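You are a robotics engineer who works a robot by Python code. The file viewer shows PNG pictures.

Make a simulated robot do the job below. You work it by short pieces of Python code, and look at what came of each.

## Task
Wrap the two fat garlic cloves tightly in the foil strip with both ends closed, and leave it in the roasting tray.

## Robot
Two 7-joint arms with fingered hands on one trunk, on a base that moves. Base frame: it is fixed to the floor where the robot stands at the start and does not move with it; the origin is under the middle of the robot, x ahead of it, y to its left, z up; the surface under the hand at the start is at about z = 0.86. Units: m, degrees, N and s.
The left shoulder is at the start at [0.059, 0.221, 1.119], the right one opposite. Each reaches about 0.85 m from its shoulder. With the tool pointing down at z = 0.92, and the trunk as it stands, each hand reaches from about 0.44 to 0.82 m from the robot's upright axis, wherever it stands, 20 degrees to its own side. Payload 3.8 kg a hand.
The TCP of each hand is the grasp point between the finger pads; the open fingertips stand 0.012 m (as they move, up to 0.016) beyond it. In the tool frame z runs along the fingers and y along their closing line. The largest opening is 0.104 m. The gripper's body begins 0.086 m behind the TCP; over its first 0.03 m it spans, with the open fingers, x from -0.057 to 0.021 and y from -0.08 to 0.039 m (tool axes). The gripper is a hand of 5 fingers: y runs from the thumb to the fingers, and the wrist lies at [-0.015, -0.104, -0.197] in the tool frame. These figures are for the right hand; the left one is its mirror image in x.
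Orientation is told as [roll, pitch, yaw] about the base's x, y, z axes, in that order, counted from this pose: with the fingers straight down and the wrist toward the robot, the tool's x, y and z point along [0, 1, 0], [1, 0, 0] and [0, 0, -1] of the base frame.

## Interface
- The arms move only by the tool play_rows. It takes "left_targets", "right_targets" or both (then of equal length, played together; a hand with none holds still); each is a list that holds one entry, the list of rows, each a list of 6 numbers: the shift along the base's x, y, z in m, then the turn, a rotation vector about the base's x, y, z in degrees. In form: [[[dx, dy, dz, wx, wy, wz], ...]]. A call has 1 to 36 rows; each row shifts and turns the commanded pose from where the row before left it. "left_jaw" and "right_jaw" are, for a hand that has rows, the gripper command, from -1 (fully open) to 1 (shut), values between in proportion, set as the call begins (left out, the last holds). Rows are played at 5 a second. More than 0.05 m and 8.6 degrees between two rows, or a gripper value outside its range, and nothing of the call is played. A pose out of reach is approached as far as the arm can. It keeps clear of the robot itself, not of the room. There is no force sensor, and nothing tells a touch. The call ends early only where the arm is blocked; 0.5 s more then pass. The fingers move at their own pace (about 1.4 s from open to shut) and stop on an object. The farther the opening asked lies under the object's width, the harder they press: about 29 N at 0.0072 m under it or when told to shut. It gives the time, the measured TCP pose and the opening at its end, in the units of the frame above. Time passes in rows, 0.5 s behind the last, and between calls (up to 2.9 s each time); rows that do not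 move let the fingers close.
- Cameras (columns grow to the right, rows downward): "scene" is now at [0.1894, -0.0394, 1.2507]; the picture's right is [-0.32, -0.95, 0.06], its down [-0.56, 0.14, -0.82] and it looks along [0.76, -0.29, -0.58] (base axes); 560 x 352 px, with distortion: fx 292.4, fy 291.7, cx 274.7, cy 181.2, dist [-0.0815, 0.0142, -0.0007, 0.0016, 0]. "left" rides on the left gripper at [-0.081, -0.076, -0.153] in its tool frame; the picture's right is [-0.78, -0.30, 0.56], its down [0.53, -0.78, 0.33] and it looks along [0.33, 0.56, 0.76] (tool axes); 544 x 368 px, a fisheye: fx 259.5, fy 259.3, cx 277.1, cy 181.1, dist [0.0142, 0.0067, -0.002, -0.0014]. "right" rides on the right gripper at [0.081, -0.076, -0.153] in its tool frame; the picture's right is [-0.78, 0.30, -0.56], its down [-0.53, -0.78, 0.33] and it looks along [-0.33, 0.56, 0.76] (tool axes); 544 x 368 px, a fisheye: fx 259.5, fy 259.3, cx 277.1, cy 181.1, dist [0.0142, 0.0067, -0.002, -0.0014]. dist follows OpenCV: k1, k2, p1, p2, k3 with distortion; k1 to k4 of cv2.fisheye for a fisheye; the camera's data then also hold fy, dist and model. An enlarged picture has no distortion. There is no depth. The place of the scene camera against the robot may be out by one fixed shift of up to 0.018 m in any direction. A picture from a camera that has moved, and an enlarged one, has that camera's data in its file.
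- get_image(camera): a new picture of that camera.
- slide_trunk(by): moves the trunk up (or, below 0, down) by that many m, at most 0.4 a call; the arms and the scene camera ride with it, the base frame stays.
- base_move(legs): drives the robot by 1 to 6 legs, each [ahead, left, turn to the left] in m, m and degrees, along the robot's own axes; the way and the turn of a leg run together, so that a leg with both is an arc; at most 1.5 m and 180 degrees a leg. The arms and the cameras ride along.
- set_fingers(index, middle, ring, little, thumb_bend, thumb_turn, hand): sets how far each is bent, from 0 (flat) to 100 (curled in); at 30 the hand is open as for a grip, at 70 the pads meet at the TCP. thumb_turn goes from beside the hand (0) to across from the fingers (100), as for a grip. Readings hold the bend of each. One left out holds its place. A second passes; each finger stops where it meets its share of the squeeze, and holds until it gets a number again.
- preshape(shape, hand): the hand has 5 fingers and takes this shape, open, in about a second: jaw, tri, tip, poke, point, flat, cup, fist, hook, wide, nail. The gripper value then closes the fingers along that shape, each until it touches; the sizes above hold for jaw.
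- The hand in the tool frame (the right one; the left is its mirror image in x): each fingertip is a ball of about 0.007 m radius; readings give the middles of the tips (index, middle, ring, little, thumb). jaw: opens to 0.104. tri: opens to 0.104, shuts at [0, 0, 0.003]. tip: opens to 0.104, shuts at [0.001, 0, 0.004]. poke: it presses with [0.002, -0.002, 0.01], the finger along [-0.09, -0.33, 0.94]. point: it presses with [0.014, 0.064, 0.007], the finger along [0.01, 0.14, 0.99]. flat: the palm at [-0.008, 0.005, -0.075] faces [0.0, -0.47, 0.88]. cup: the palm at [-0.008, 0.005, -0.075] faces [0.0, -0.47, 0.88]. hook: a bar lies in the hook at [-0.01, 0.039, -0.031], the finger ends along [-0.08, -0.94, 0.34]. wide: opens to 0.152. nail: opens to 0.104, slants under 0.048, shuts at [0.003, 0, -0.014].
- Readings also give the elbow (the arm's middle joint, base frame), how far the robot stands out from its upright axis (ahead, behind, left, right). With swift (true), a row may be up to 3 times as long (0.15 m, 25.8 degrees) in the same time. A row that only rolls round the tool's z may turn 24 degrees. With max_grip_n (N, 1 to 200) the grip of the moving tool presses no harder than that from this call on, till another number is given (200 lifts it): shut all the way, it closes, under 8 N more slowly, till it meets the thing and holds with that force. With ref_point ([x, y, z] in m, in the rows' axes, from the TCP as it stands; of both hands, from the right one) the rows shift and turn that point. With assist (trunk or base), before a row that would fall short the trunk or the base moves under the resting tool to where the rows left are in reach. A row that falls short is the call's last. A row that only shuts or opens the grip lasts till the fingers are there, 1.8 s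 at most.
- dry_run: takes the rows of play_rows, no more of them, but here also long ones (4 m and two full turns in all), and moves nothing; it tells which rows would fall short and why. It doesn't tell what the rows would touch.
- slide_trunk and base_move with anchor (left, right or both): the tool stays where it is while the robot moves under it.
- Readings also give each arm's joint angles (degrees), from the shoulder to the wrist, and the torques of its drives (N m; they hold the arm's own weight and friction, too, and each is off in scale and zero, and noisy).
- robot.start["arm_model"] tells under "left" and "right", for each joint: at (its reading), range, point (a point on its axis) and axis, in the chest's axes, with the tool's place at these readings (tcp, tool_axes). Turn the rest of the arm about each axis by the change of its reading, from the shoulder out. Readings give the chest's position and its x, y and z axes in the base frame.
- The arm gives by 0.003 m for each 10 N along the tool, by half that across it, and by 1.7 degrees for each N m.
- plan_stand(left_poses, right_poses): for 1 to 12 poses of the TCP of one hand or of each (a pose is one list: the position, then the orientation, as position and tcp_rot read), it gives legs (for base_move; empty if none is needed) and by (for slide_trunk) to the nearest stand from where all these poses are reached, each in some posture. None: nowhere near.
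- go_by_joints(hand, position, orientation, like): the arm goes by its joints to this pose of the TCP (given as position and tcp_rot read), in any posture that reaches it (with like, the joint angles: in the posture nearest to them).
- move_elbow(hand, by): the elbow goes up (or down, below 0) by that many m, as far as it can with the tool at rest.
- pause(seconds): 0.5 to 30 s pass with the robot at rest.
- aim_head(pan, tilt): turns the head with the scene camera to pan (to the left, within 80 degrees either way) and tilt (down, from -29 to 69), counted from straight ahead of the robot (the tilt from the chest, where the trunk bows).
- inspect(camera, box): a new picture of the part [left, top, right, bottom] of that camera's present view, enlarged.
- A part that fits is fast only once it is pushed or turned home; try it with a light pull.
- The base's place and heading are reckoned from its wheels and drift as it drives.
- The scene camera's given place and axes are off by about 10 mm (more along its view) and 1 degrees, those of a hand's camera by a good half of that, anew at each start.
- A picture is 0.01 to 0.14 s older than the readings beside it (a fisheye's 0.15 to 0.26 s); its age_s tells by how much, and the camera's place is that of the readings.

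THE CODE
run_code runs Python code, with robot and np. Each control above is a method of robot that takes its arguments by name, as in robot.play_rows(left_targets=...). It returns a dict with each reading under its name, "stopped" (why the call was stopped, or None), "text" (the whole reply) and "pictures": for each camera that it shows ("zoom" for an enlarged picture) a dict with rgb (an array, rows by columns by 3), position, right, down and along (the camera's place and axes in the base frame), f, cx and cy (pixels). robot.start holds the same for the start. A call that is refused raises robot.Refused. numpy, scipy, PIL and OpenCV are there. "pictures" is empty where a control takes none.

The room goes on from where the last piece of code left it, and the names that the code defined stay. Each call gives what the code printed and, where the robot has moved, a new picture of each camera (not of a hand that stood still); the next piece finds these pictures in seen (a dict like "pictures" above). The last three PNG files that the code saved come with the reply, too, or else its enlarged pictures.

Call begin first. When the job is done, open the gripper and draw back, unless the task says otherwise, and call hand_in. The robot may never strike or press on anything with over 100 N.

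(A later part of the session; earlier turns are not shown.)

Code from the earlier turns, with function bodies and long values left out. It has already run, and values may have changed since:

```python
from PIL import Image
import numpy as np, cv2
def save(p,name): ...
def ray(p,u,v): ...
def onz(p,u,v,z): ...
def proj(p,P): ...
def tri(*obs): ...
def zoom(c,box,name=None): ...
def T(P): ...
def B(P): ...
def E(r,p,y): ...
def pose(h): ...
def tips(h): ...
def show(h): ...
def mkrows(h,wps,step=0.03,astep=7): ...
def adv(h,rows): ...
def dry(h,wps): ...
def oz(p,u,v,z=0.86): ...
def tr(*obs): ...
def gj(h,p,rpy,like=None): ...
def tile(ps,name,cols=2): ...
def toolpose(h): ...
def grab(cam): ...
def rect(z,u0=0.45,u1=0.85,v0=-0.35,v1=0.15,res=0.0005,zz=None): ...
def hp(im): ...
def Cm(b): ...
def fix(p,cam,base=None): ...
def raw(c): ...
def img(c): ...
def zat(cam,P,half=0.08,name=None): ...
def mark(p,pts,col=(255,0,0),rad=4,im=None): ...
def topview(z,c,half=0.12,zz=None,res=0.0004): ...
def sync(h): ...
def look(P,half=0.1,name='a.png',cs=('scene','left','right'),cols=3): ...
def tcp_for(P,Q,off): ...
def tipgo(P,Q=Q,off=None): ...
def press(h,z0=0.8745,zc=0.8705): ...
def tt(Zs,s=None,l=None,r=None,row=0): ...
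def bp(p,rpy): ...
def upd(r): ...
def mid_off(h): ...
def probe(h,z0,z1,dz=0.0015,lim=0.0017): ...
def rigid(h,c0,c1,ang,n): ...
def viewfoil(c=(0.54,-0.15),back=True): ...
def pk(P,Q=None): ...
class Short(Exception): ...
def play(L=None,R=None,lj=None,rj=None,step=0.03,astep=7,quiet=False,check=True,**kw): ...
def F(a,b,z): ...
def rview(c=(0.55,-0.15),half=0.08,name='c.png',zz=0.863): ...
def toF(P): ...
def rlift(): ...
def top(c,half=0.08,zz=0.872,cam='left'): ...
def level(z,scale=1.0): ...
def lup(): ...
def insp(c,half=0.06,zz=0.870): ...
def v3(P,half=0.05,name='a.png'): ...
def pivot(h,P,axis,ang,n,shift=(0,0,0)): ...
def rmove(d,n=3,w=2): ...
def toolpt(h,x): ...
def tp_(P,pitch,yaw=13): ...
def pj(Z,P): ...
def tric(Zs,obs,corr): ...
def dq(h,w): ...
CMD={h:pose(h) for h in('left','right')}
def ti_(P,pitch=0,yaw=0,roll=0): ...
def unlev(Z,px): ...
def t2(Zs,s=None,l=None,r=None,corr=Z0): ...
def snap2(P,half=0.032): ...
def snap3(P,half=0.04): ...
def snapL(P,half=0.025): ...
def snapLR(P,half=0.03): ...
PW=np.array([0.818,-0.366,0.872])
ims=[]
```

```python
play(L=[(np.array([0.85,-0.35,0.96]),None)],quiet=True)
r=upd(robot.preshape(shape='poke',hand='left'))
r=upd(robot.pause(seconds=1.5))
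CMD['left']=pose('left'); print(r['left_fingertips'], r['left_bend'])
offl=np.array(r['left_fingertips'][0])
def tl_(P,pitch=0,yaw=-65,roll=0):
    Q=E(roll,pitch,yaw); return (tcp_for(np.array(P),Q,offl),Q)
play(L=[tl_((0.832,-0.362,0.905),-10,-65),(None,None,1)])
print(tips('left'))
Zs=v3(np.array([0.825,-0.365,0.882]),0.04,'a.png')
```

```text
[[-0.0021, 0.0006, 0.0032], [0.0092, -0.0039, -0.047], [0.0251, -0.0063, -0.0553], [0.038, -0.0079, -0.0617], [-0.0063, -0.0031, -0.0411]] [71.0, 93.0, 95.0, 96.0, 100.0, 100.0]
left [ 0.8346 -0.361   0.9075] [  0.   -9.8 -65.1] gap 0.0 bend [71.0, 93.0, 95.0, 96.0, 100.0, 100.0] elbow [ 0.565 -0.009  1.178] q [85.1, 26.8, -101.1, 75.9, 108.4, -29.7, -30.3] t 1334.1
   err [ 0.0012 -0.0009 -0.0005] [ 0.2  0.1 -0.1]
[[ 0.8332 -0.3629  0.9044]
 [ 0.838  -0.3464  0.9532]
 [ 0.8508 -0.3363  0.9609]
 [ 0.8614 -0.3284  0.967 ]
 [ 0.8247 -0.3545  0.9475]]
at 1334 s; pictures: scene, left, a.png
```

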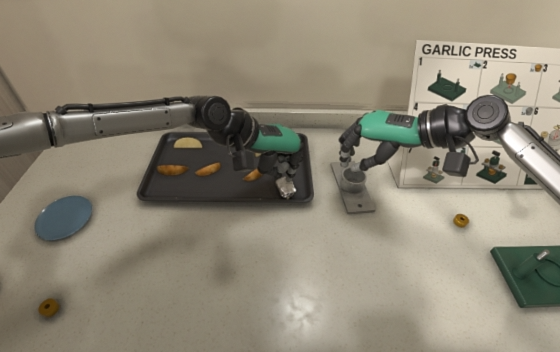

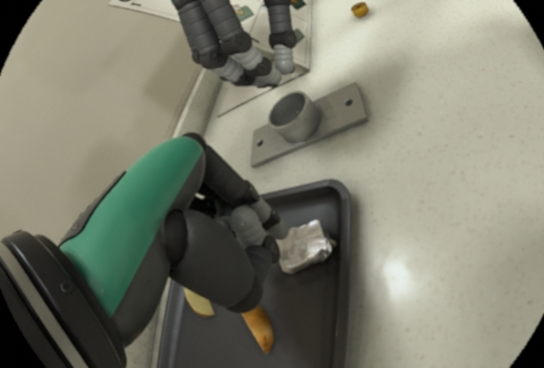

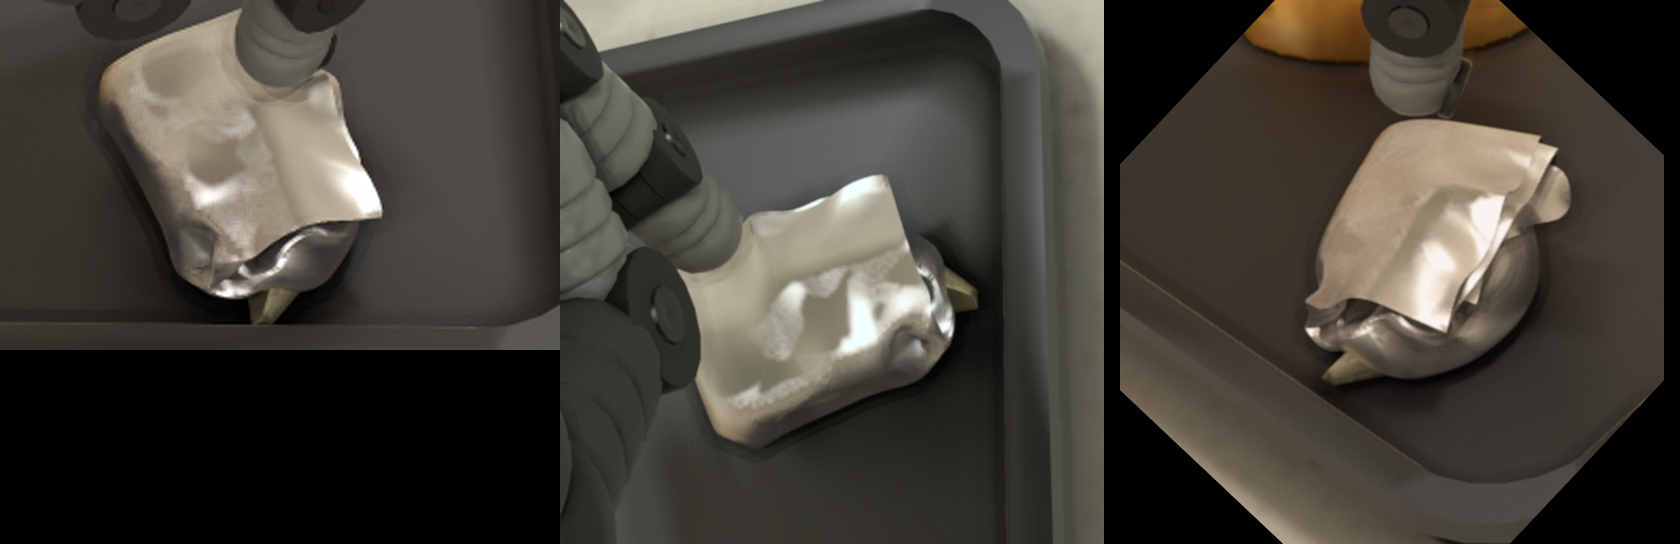

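```python
def mkcorr(Zs,P,s,l,r):
    return {'scene':np.array(s)-pj(Zs['scene'],P),'left':np.array(l)-pj(Zs['left'],P)-[560,0],'right':unlev(Zs['right'],r)-pj(Zs['right'],P)-[1120,0]}
tp=tips('left')[0]
print(t2(Zs,s=(280,42),l=(700,232),r=(1412,76)),tp)
cr=mkcorr(Zs,tp,(280,42),(700,232),(1412,76)); print(cr)
for nm,s_,l_,r_ in [('point',(262,320),(975,300),(1328,380)),('root',(276,292),(948,282),(1362,358)),('tabRR',(382,215),(884,176),(1447,331)),('ridge',(280,255),(932,275),(1378,322)),('tab rear mid',(288,230),(915,270),(1365,300)),('rearleft',(228,293),(948,330),(1315,338))]:
    print(nm,t2(Zs,s=s_,l=l_,r=r_),t2(Zs,s=s_,l=l_,r=r_,corr=cr))
```

```text
(array([ 0.8312, -0.3615,  0.9082]), np.float64(3.7)) [ 0.8332 -0.3629  0.9044]
{'scene': array([-0.9419,  5.2611]), 'left': array([7.4482, 7.4496]), 'right': array([ 23.6354, -34.1919])}
point (array([ 0.809 , -0.3618,  0.8668]), np.float64(2.7)) (array([ 0.8105, -0.3635,  0.8627]), np.float64(4.0))
root (array([ 0.8134, -0.3641,  0.8686]), np.float64(3.3)) (array([ 0.815 , -0.3659,  0.8645]), np.float64(3.6))
tabRR (array([ 0.8194, -0.3789,  0.8794]), np.float64(2.7)) (array([ 0.8209, -0.3807,  0.8758]), np.float64(3.6))
ridge (array([ 0.8158, -0.3644,  0.8733]), np.float64(5.2)) (array([ 0.8175, -0.3661,  0.8691]), np.float64(4.2))
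tab rear mid (array([ 0.8152, -0.3642,  0.8789]), np.float64(4.6)) (array([ 0.8168, -0.3659,  0.8749]), np.float64(4.6))
rearleft (array([ 0.8115, -0.3564,  0.8702]), np.float64(2.6)) (array([ 0.8132, -0.358 ,  0.8659]), np.float64(3.7))
at 1334 s; pictures: none, as the robot has not moved
```

```python
ims=[]
def snapSLR(P,half=0.028):
    s=zat('scene',P,half)['rgb'][:,8:552]; a=zat('left',P,half)['rgb'][90:450]; b=level(zat('right',P,half))[90:450]
    return np.vstack([s,a,b])
PW=np.array([0.820,-0.365,0.875])
play(L=[tl_((0.824,-0.365,0.898),-10,-65)+(3,)],quiet=True)
for P in [(0.824,-0.365,0.8865),(0.8185,-0.3645,0.8835),(0.814,-0.3635,0.8805)]:
    play(L=[tl_(P,-10,-65)+(5,),(None,None,1)],quiet=True)
    print(tips('left')[0]); ims.append(snapSLR(PW))
Image.fromarray(np.hstack(ims)).save('b.png')
```

```text
[ 0.8224 -0.3683  0.8859]
[ 0.8176 -0.3659  0.8829]
[ 0.8133 -0.3646  0.8805]
at 1339 s; pictures: scene, left, b.png
```

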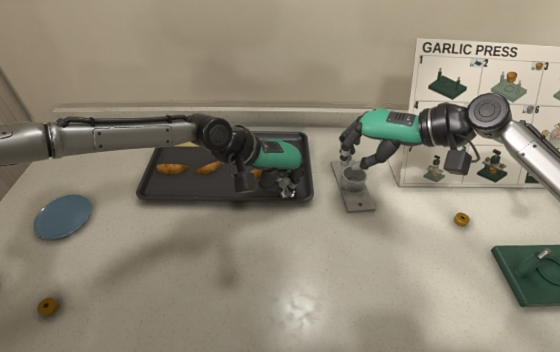

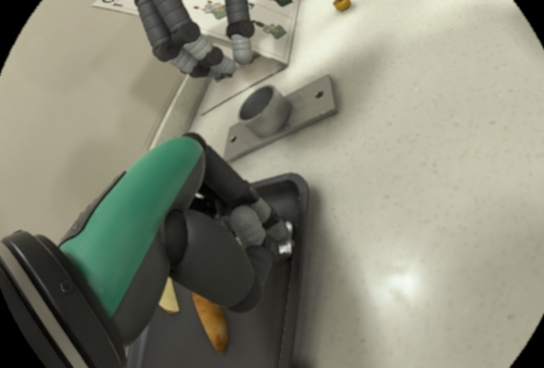

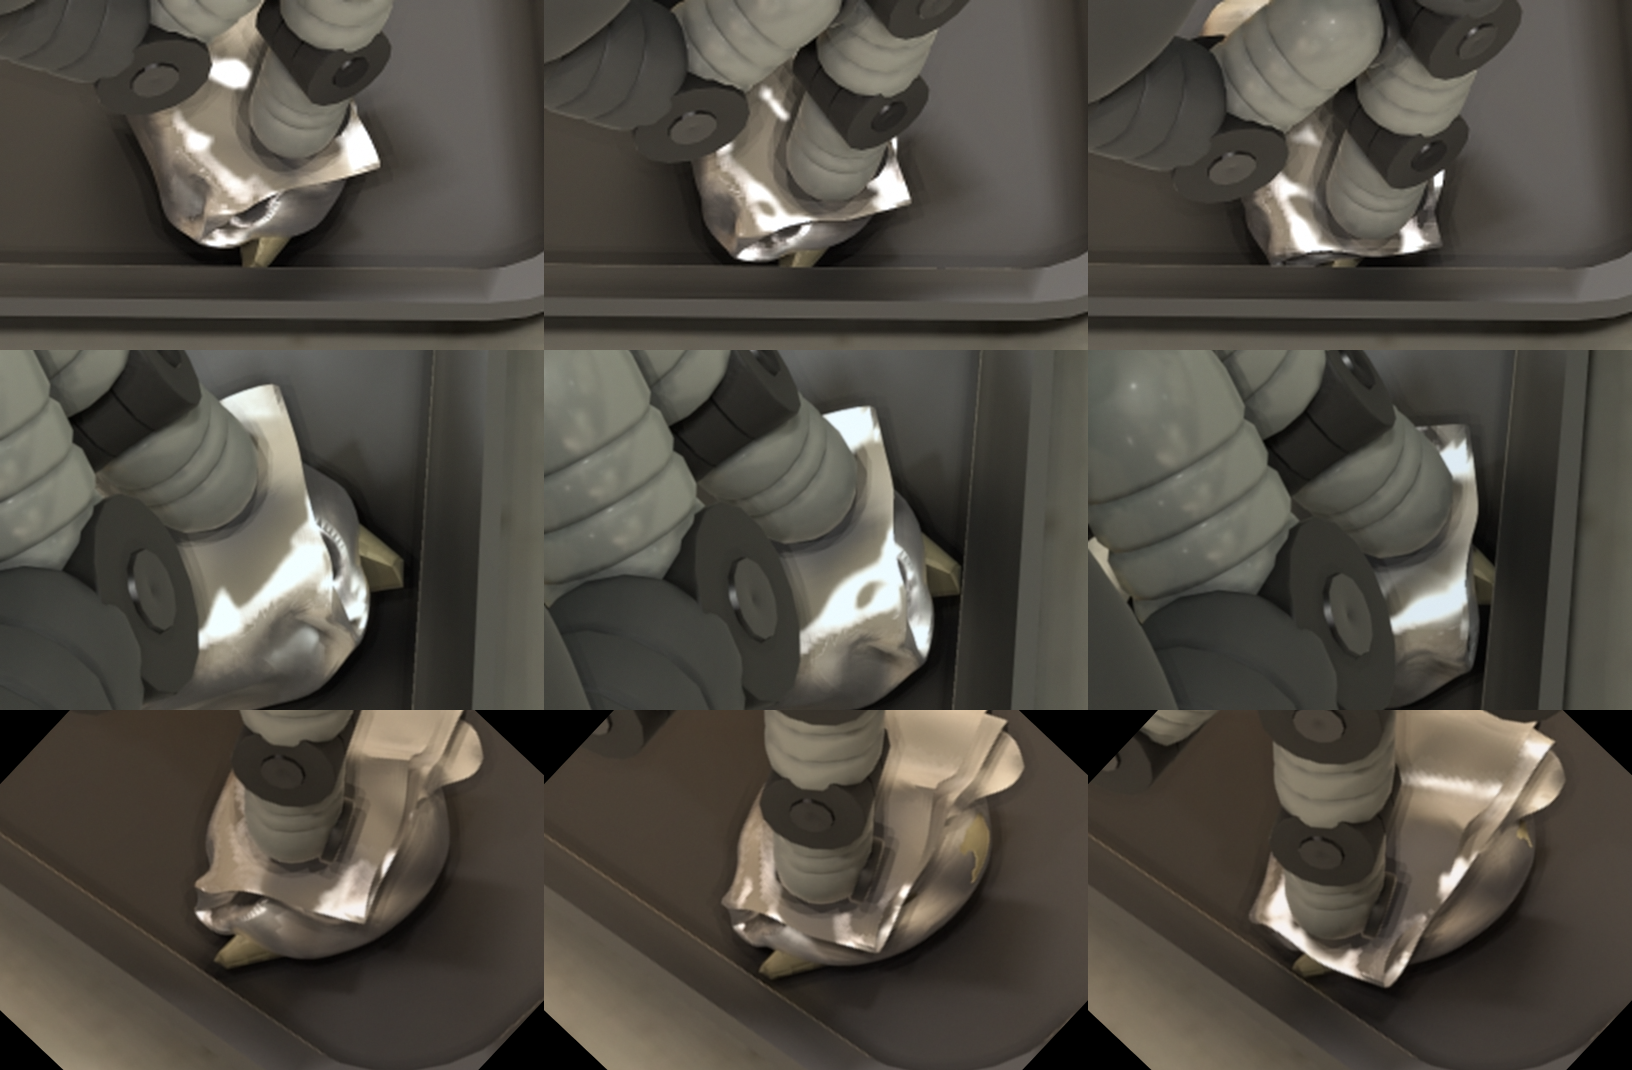

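```python
ims=[]
play(L=[tl_((0.8112,-0.363,0.8785),-10,-65)+(5,),(None,None,2)],quiet=True)
print(tips('left')[0]); ims.append(snapSLR(PW))
play(L=[tl_((0.8112,-0.363,0.888),-10,-65)+(5,),(None,None,1)],quiet=True)
ims.append(snapSLR(PW))
play(L=[tl_((0.82,-0.36,0.905),-10,-65)+(3,),tl_((0.85,-0.35,0.925),-10,-65)+(3,),(None,None,1)],quiet=True)
ims.append(snapSLR(PW+np.array([0.008,0,0]),0.035))
Image.fromarray(np.hstack(ims)).save('b.png')
```

```text
[ 0.8101 -0.3649  0.8782]
at 1344 s; pictures: scene, left, b.png
```

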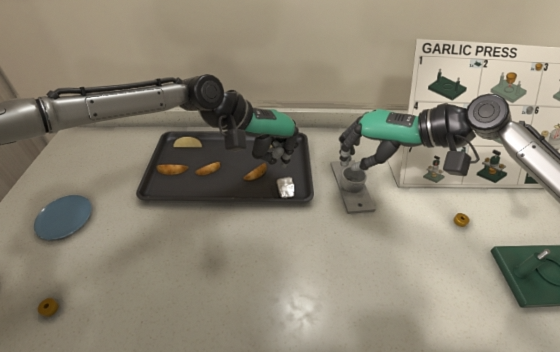

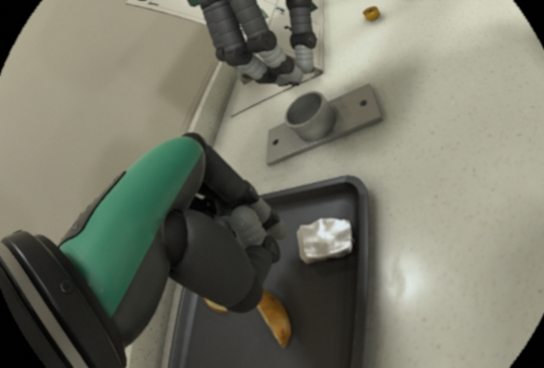

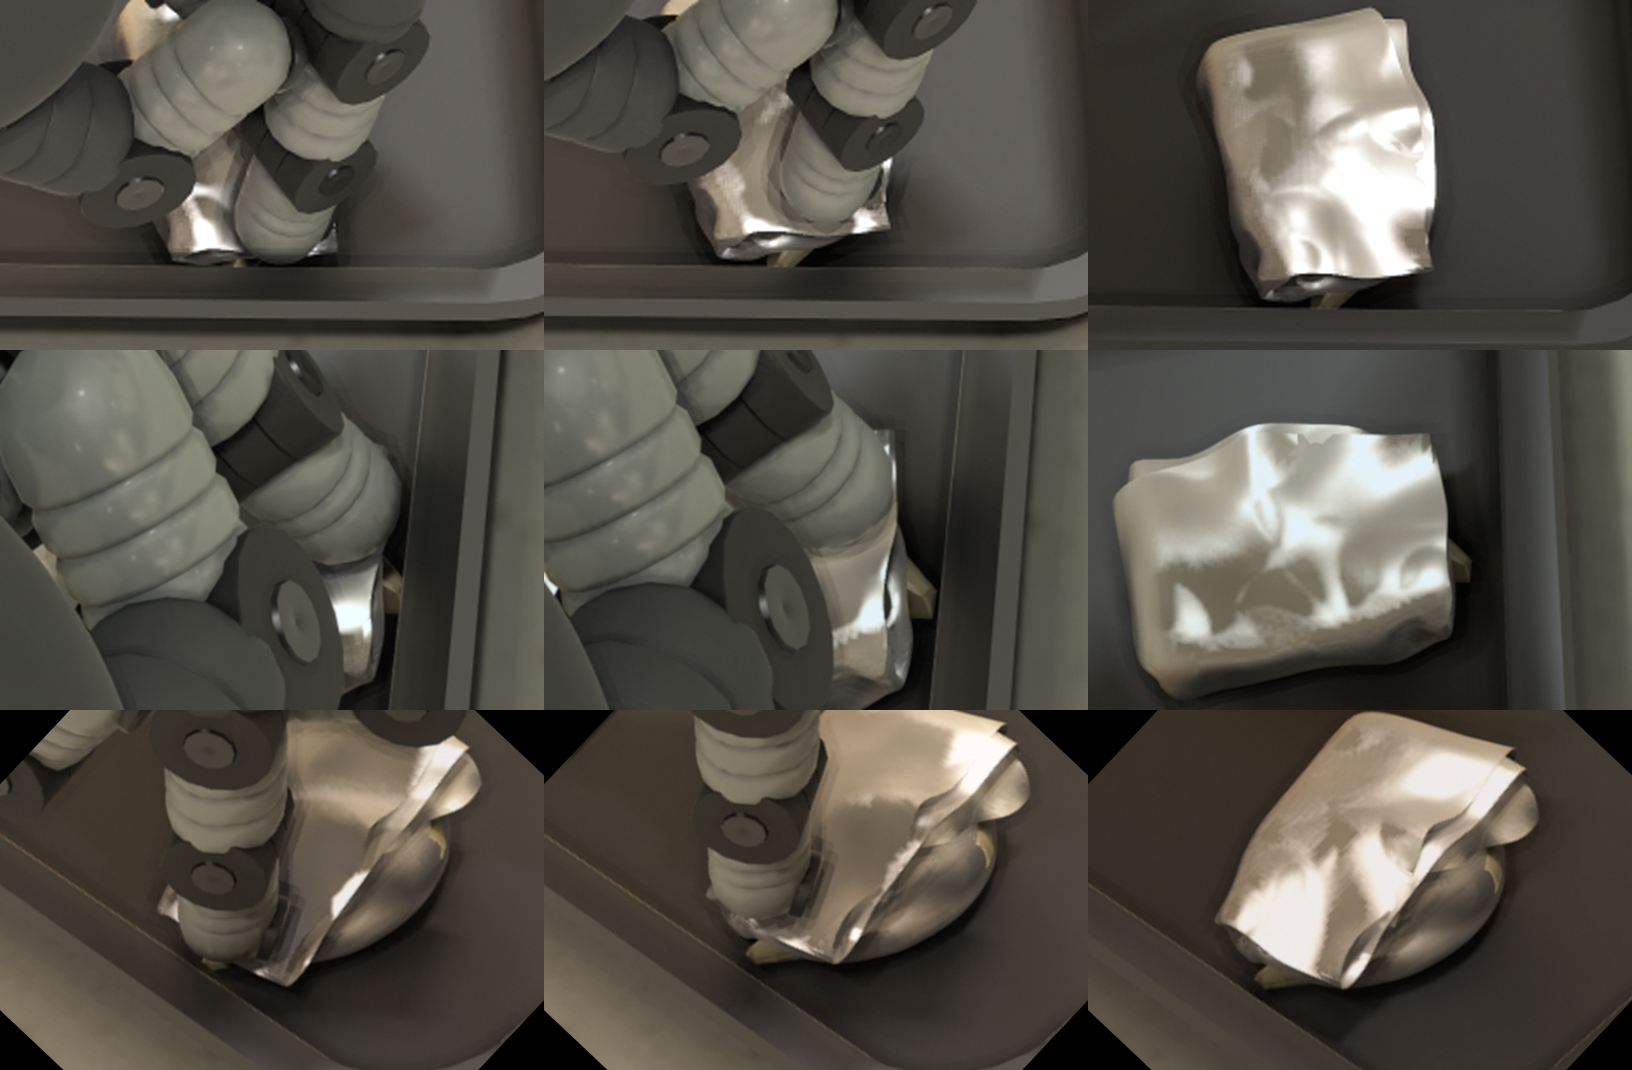

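```python
PC=np.array([0.835,-0.363,0.876])
Zr=zat('right',PC,0.032)
Image.fromarray(level(Zr)).resize((1000,1000),Image.LANCZOS).save('r.png')
Zs=v3(PC,0.04,'a.png')
```

```text
at 1344 s; pictures: r.png, a.png
```

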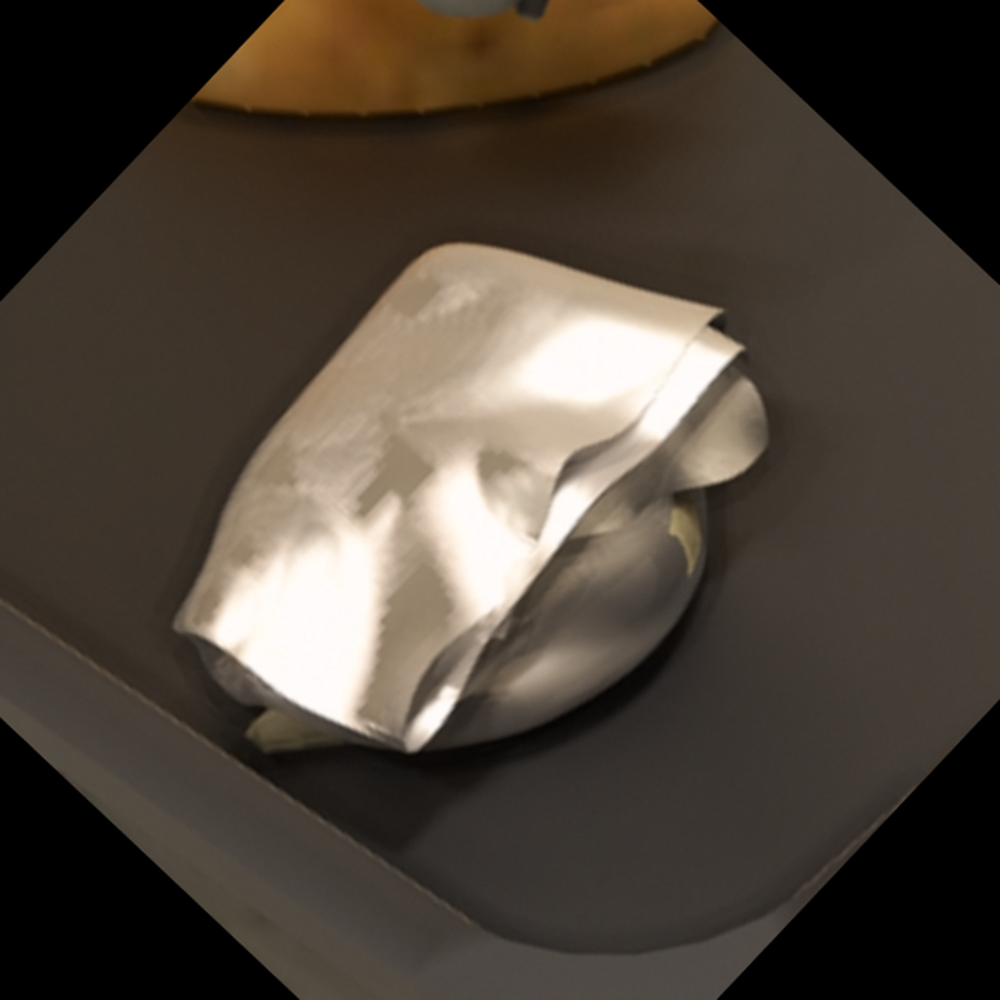

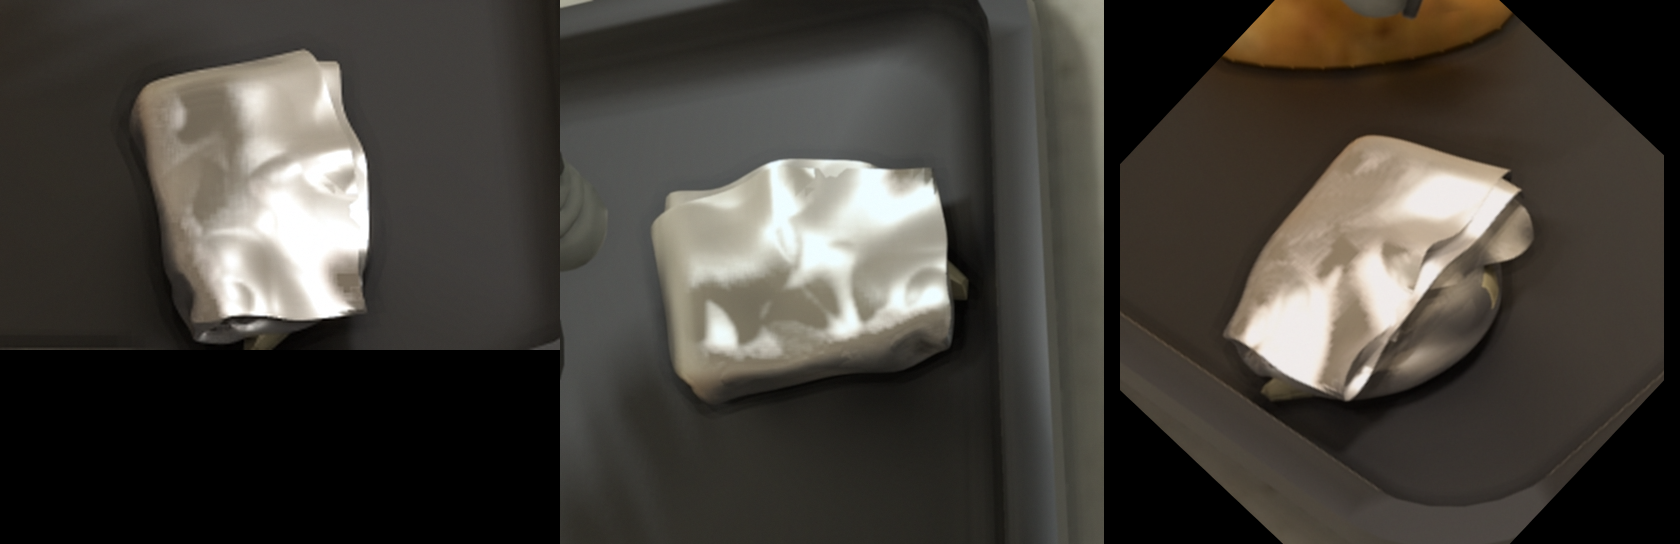

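```python
ims=[]
play(L=[tl_((0.827,-0.3605,0.903),-10,-65)+(4,),tl_((0.827,-0.3605,0.8865),-10,-65)+(6,),(None,None,1)],quiet=True)
print(tips('left')[0])
for P in [(0.821,-0.3605,0.884),(0.8165,-0.3605,0.8815),(0.8135,-0.3605,0.879)]:
    play(L=[tl_(P,-10,-65)+(5,),(None,None,1)],quiet=True)
    print(tips('left')[0]); ims.append(snapSLR(PW))
Image.fromarray(np.hstack(ims)).save('b.png')
```

```text
[ 0.8263 -0.362   0.8856]
[ 0.8207 -0.3629  0.8847]
[ 0.8154 -0.3619  0.8838]
[ 0.8086 -0.3564  0.8803]
at 1351 s; pictures: scene, left, b.png
```

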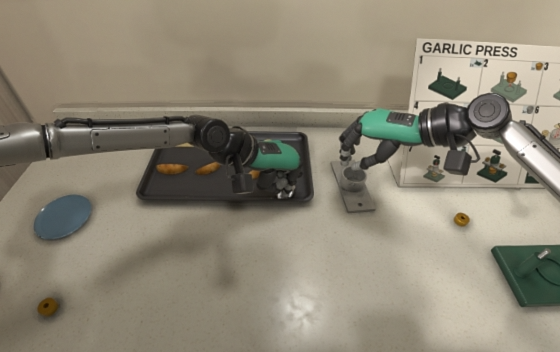

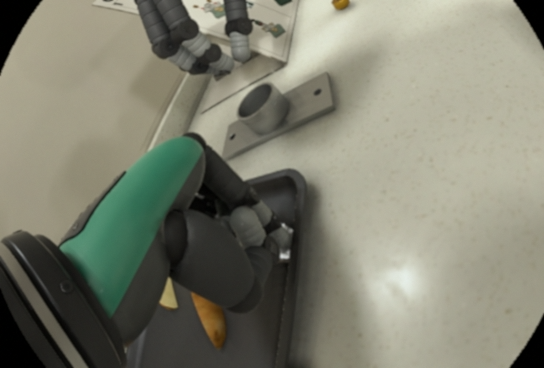

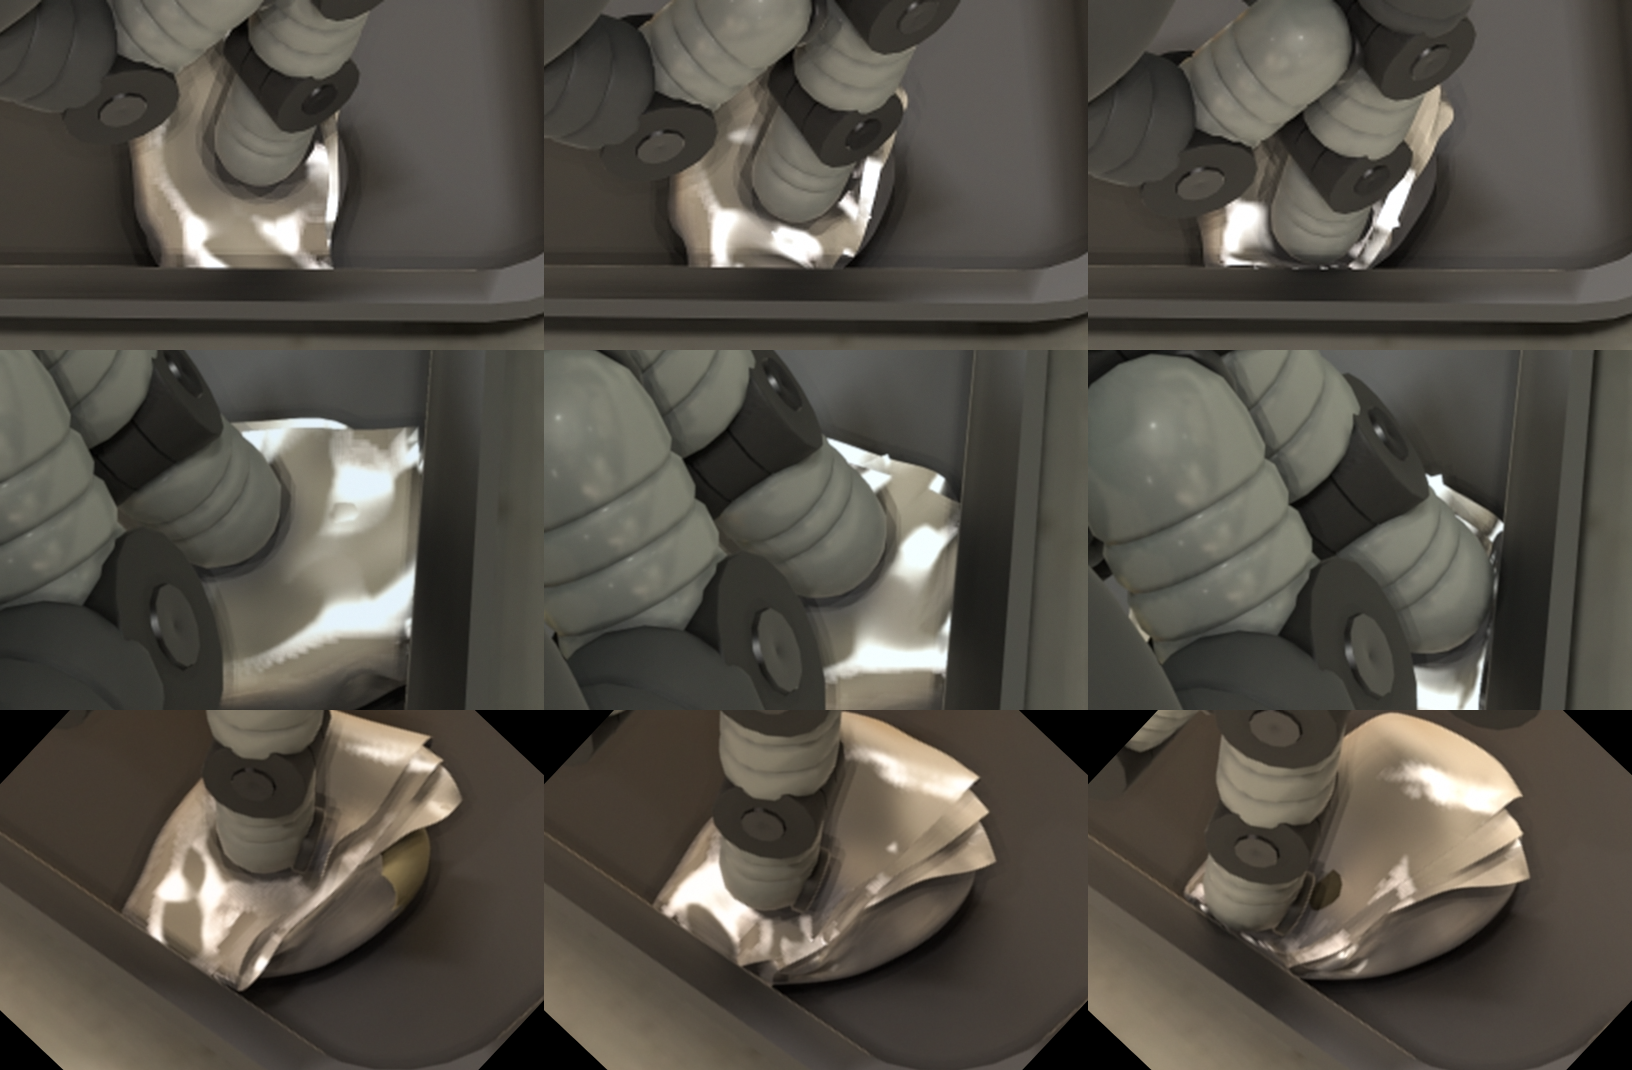

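```python
play(L=[tl_((0.8125,-0.360,0.892),-10,-65)+(5,),tl_((0.82,-0.36,0.908),-10,-65)+(3,),tl_((0.85,-0.35,0.925),-10,-65)+(3,),(None,None,2)],quiet=True)
PC=np.array([0.828,-0.363,0.876])
Zs=v3(PC,0.04,'a.png')
Image.fromarray(level(zat('right',PC,0.03))).resize((900,900),Image.LANCZOS).save('r.png')
```

```text
at 1354 s; pictures: scene, left, a.png, r.png
```

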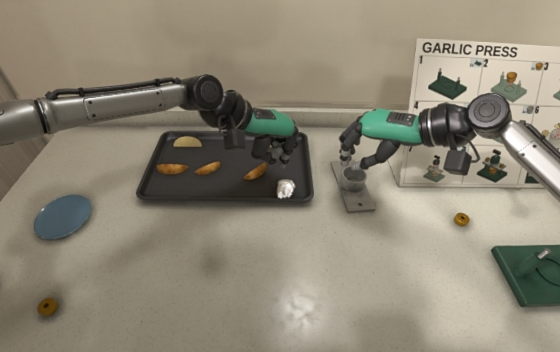

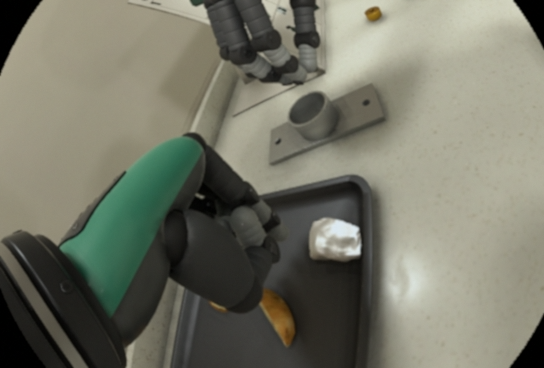

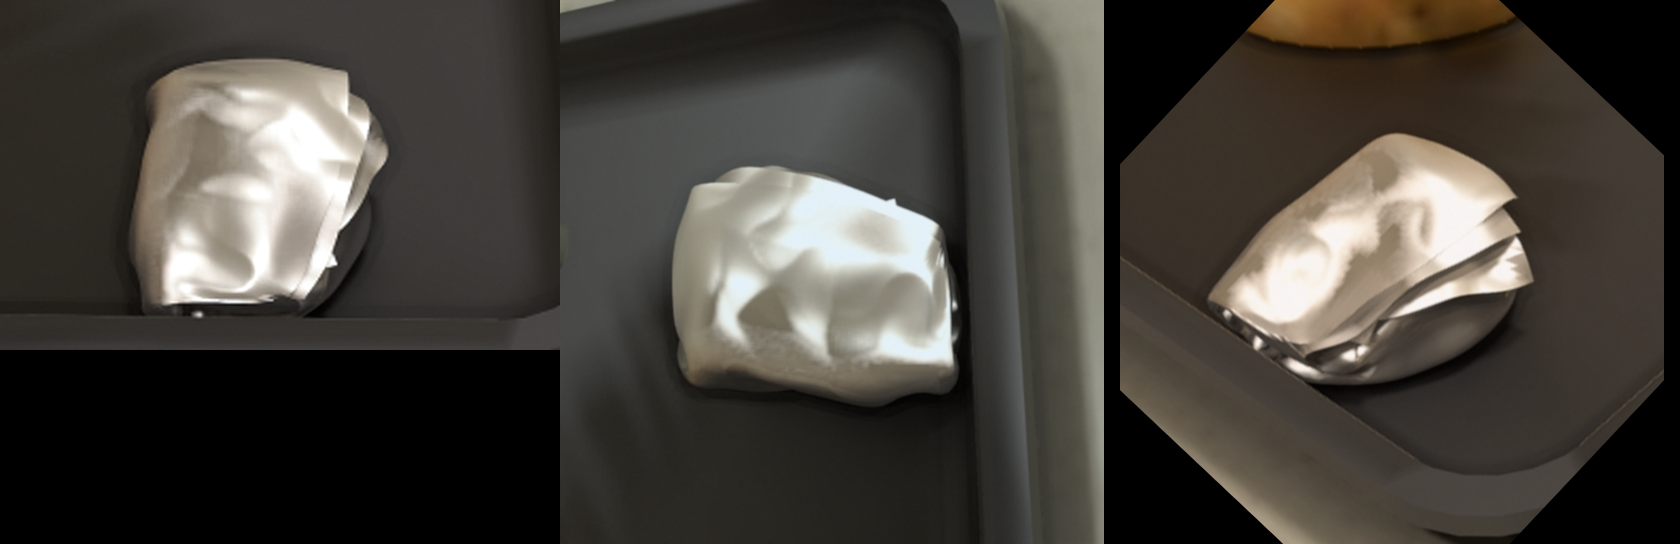

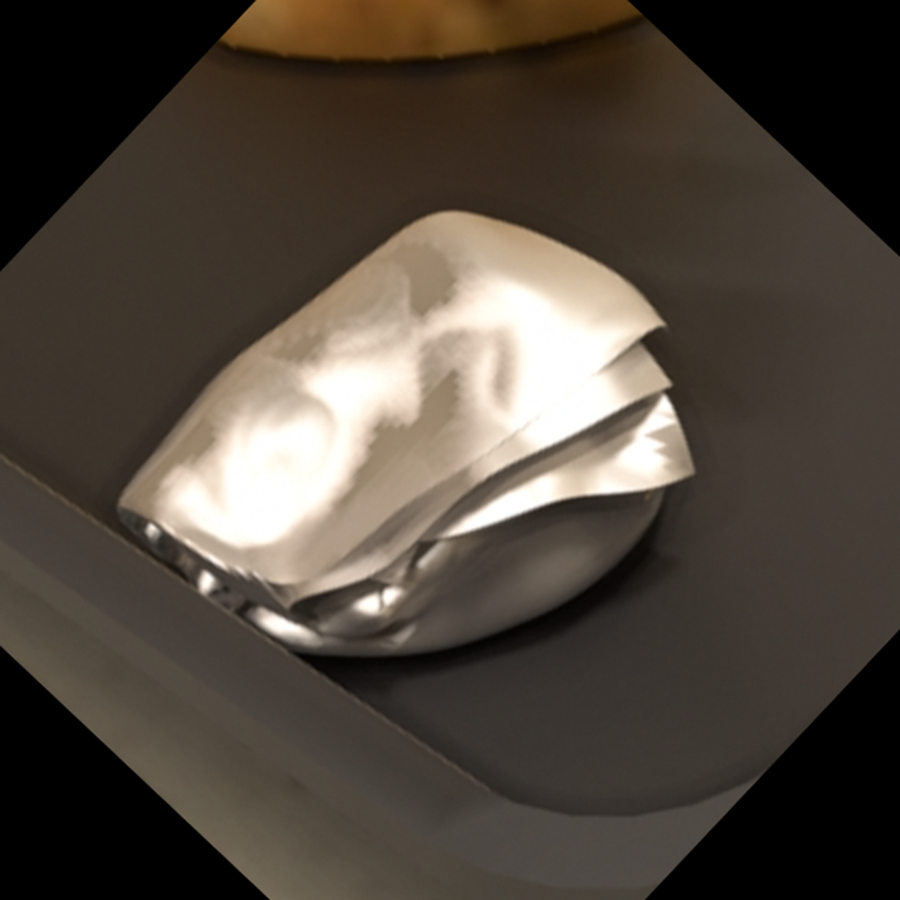

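```python
ims=[]
for P,Q in [((0.915,-0.29,0.945),E(0,-32,-76)),((0.93,-0.33,0.96),E(0,8,-70)),((0.885,-0.375,0.945),E(0,0,-45))]:
    m=dq('left',[(np.array(P),Q)]); print(m)
    if 'every' in m:
        play(L=[(np.array(P),Q),(None,None,1)],quiet=True)
        Z=zat('left',PC,0.035); print(T(np.array(Z['position'])))
        ims.append(level(Z))
Image.fromarray(np.hstack(ims)).save('b.png')
```

```text
every row is in reach
[ 0.8007 -0.1758  1.0326]
left hand would fall short: row 2 (row 2: the arm is stretched; short by 0.009 m and 7.0 degrees; the last pose is in reach with the trunk moved by -0.05 m; with assist the robot looks for a place from which the rows are in reach)
every row is in reach
[ 0.776  -0.3842  1.0944]
at 1357 s; pictures: scene, left, b.png
```

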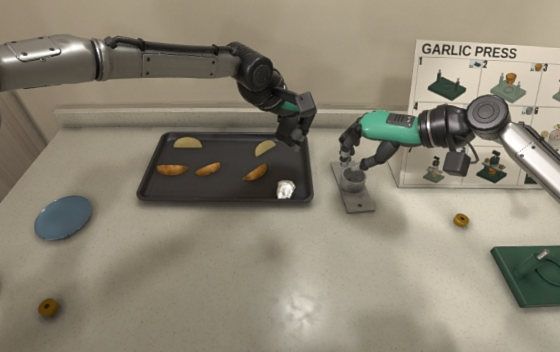

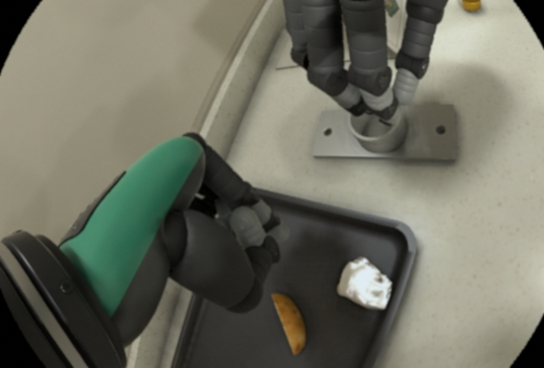

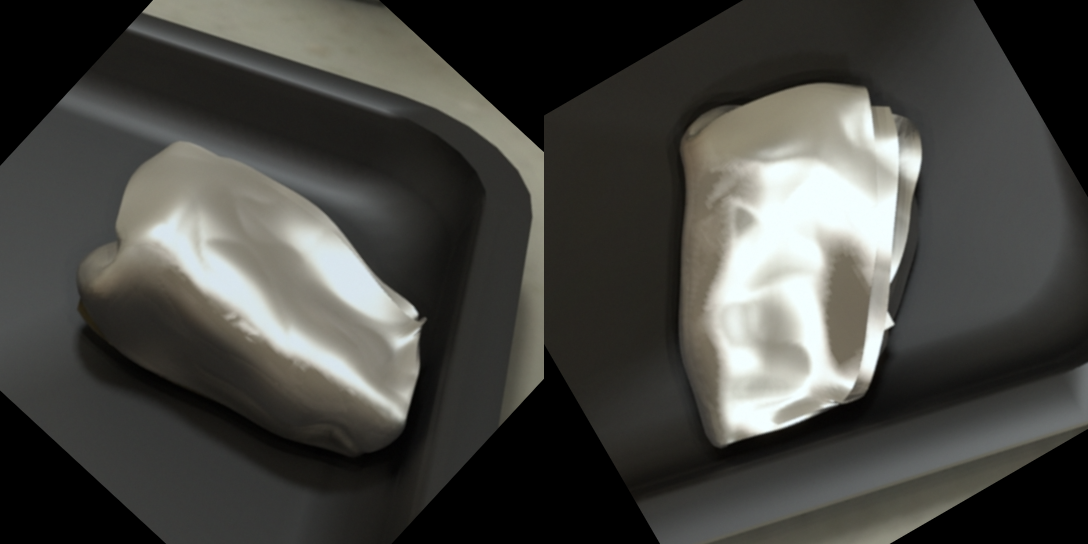

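```python
play(L=[(np.array([0.865,-0.35,0.96]),E(0,0,-60))],quiet=True)
r=upd(robot.preshape(shape='jaw',hand='left'))
CMD['left']=pose('left')
play(L=[(None,None,8)],lj=0.9,quiet=True)
play(L=[(np.array([0.842,-0.366,0.918]),E(0,0,-68)),(None,None,1)])
print(tips('left'))
Zs=v3(PC+np.array([0,0,0.012]),0.045,'a.png')
```

```text
left [ 0.8396 -0.3675  0.9171] [ -0.2  -0.3 -67.9] gap 0.0063 bend [68.0, 68.0, 68.0, 68.0, 67.0, 100.0] elbow [ 0.579 -0.052  1.203] q [91.6, 18.7, -105.9, 67.3, 113.6, -39.9, -31.0] t 1363.8
   err [-0.0024 -0.0015 -0.0009] [-0.4  0.1  0.1]
[[ 0.8384 -0.3789  0.9132]
 [ 0.853  -0.3726  0.9132]
 [ 0.8681 -0.3664  0.9169]
 [ 0.884  -0.3627  0.9293]
 [ 0.8359 -0.3579  0.914 ]]
at 1364 s; pictures: scene, left, a.png
```

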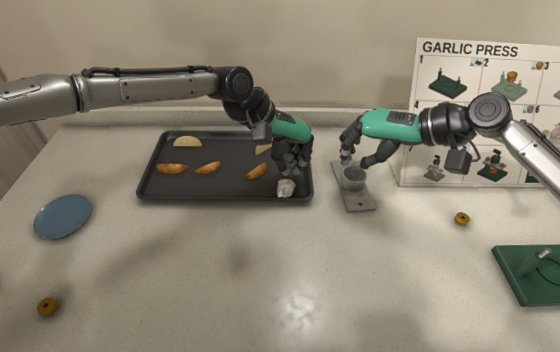

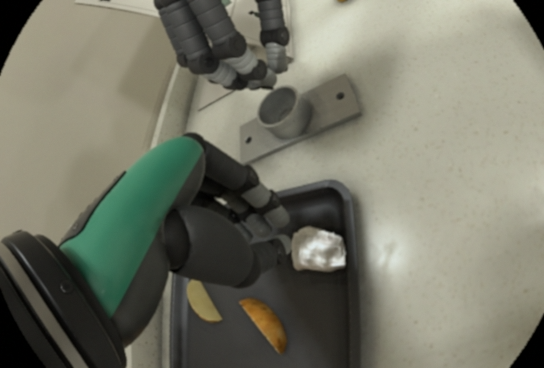

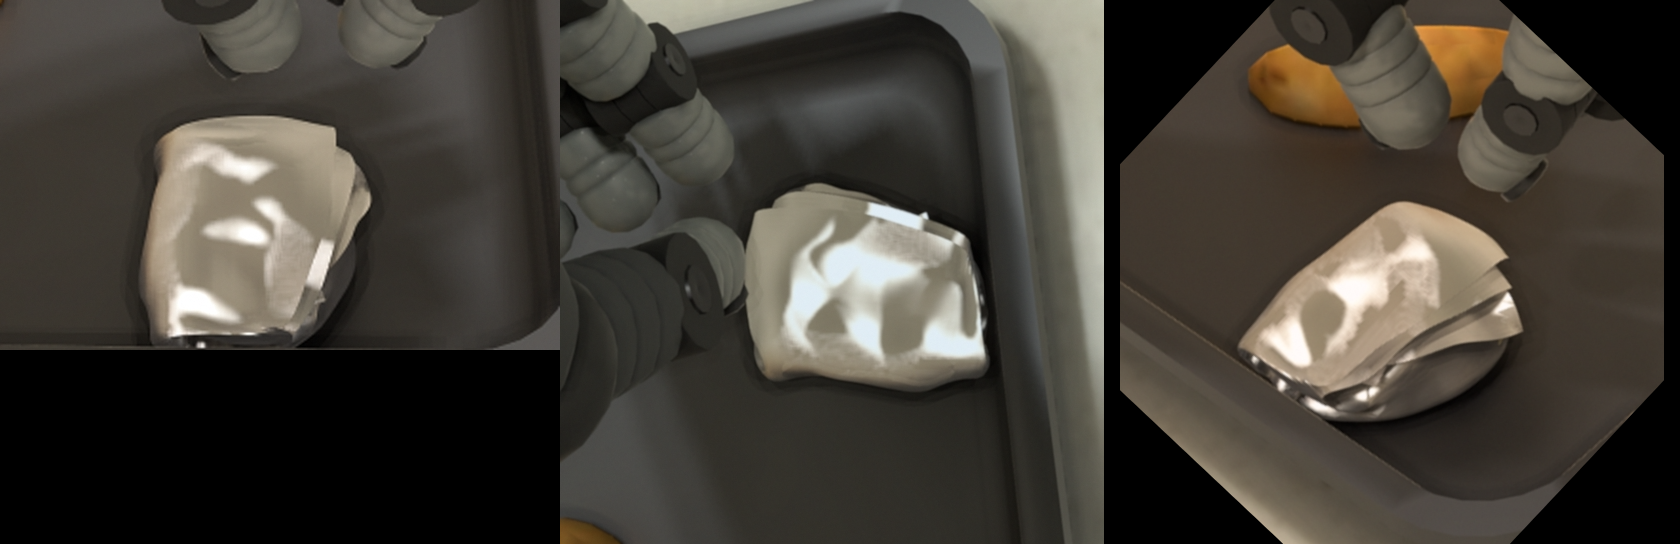

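```python
tp=tips('left')
print('index',t2(Zs,s=(380,32),l=(698,148),r=(1495,160)),tp[0])
print('thumb',t2(Zs,s=(258,32),l=(708,258),r=(1408,108)),tp[4])
for nm,s_,l_,r_ in [('FR top',(336,128),(757,210),(1508,259)),('2nd',(352,152),(778,195),(1511,288)),('3rd',(371,200),(815,184),(1522,331)),('RR',(292,333),(968,240),(1325,391)),('RL',(167,335),(983,358),(1240,348))]:
    print(nm,t2(Zs,s=s_,l=l_,r=r_))
```

```text
index (array([ 0.8378, -0.3776,  0.9126]), np.float64(0.7)) [ 0.8384 -0.3789  0.9132]
thumb (array([ 0.8354, -0.3584,  0.9147]), np.float64(0.6)) [ 0.8359 -0.3579  0.914 ]
FR top (array([ 0.8431, -0.3724,  0.8846]), np.float64(0.4))
2nd (array([ 0.8403, -0.3754,  0.8815]), np.float64(0.6))
3rd (array([ 0.8375, -0.3789,  0.8737]), np.float64(1.5))
RR (array([ 0.8057, -0.365 ,  0.8758]), np.float64(0.8))
RL (array([ 0.8042, -0.345 ,  0.8756]), np.float64(0.6))
at 1364 s; pictures: none, as the robot has not moved
```

```python
play(L=[(np.array([0.84,-0.355,0.96]),E(0,-10,-65))],quiet=True)
r=upd(robot.preshape(shape='poke',hand='left'))
r=upd(robot.pause(seconds=1.5))
CMD['left']=pose('left')
ims=[]
play(L=[tl_((0.812,-0.357,0.91),-10,-65),tl_((0.812,-0.357,0.889),-10,-65)+(6,),(None,None,1)],quiet=True)
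print(tips('left')[0]); ims.append(snapSLR(PC,0.04))
for u_ in (0.820,0.828):
    play(L=[tl_((u_,-0.357,0.8885),-10,-65)+(6,),(None,None,1)],quiet=True)
    print(tips('left')[0]); ims.append(snapSLR(PC,0.04))
Image.fromarray(np.hstack(ims)).save('b.png')
```

```text
[ 0.806  -0.346   0.8892]
[ 0.816  -0.3467  0.8866]
[ 0.8229 -0.3474  0.8876]
at 1373 s; pictures: scene, left, b.png
```

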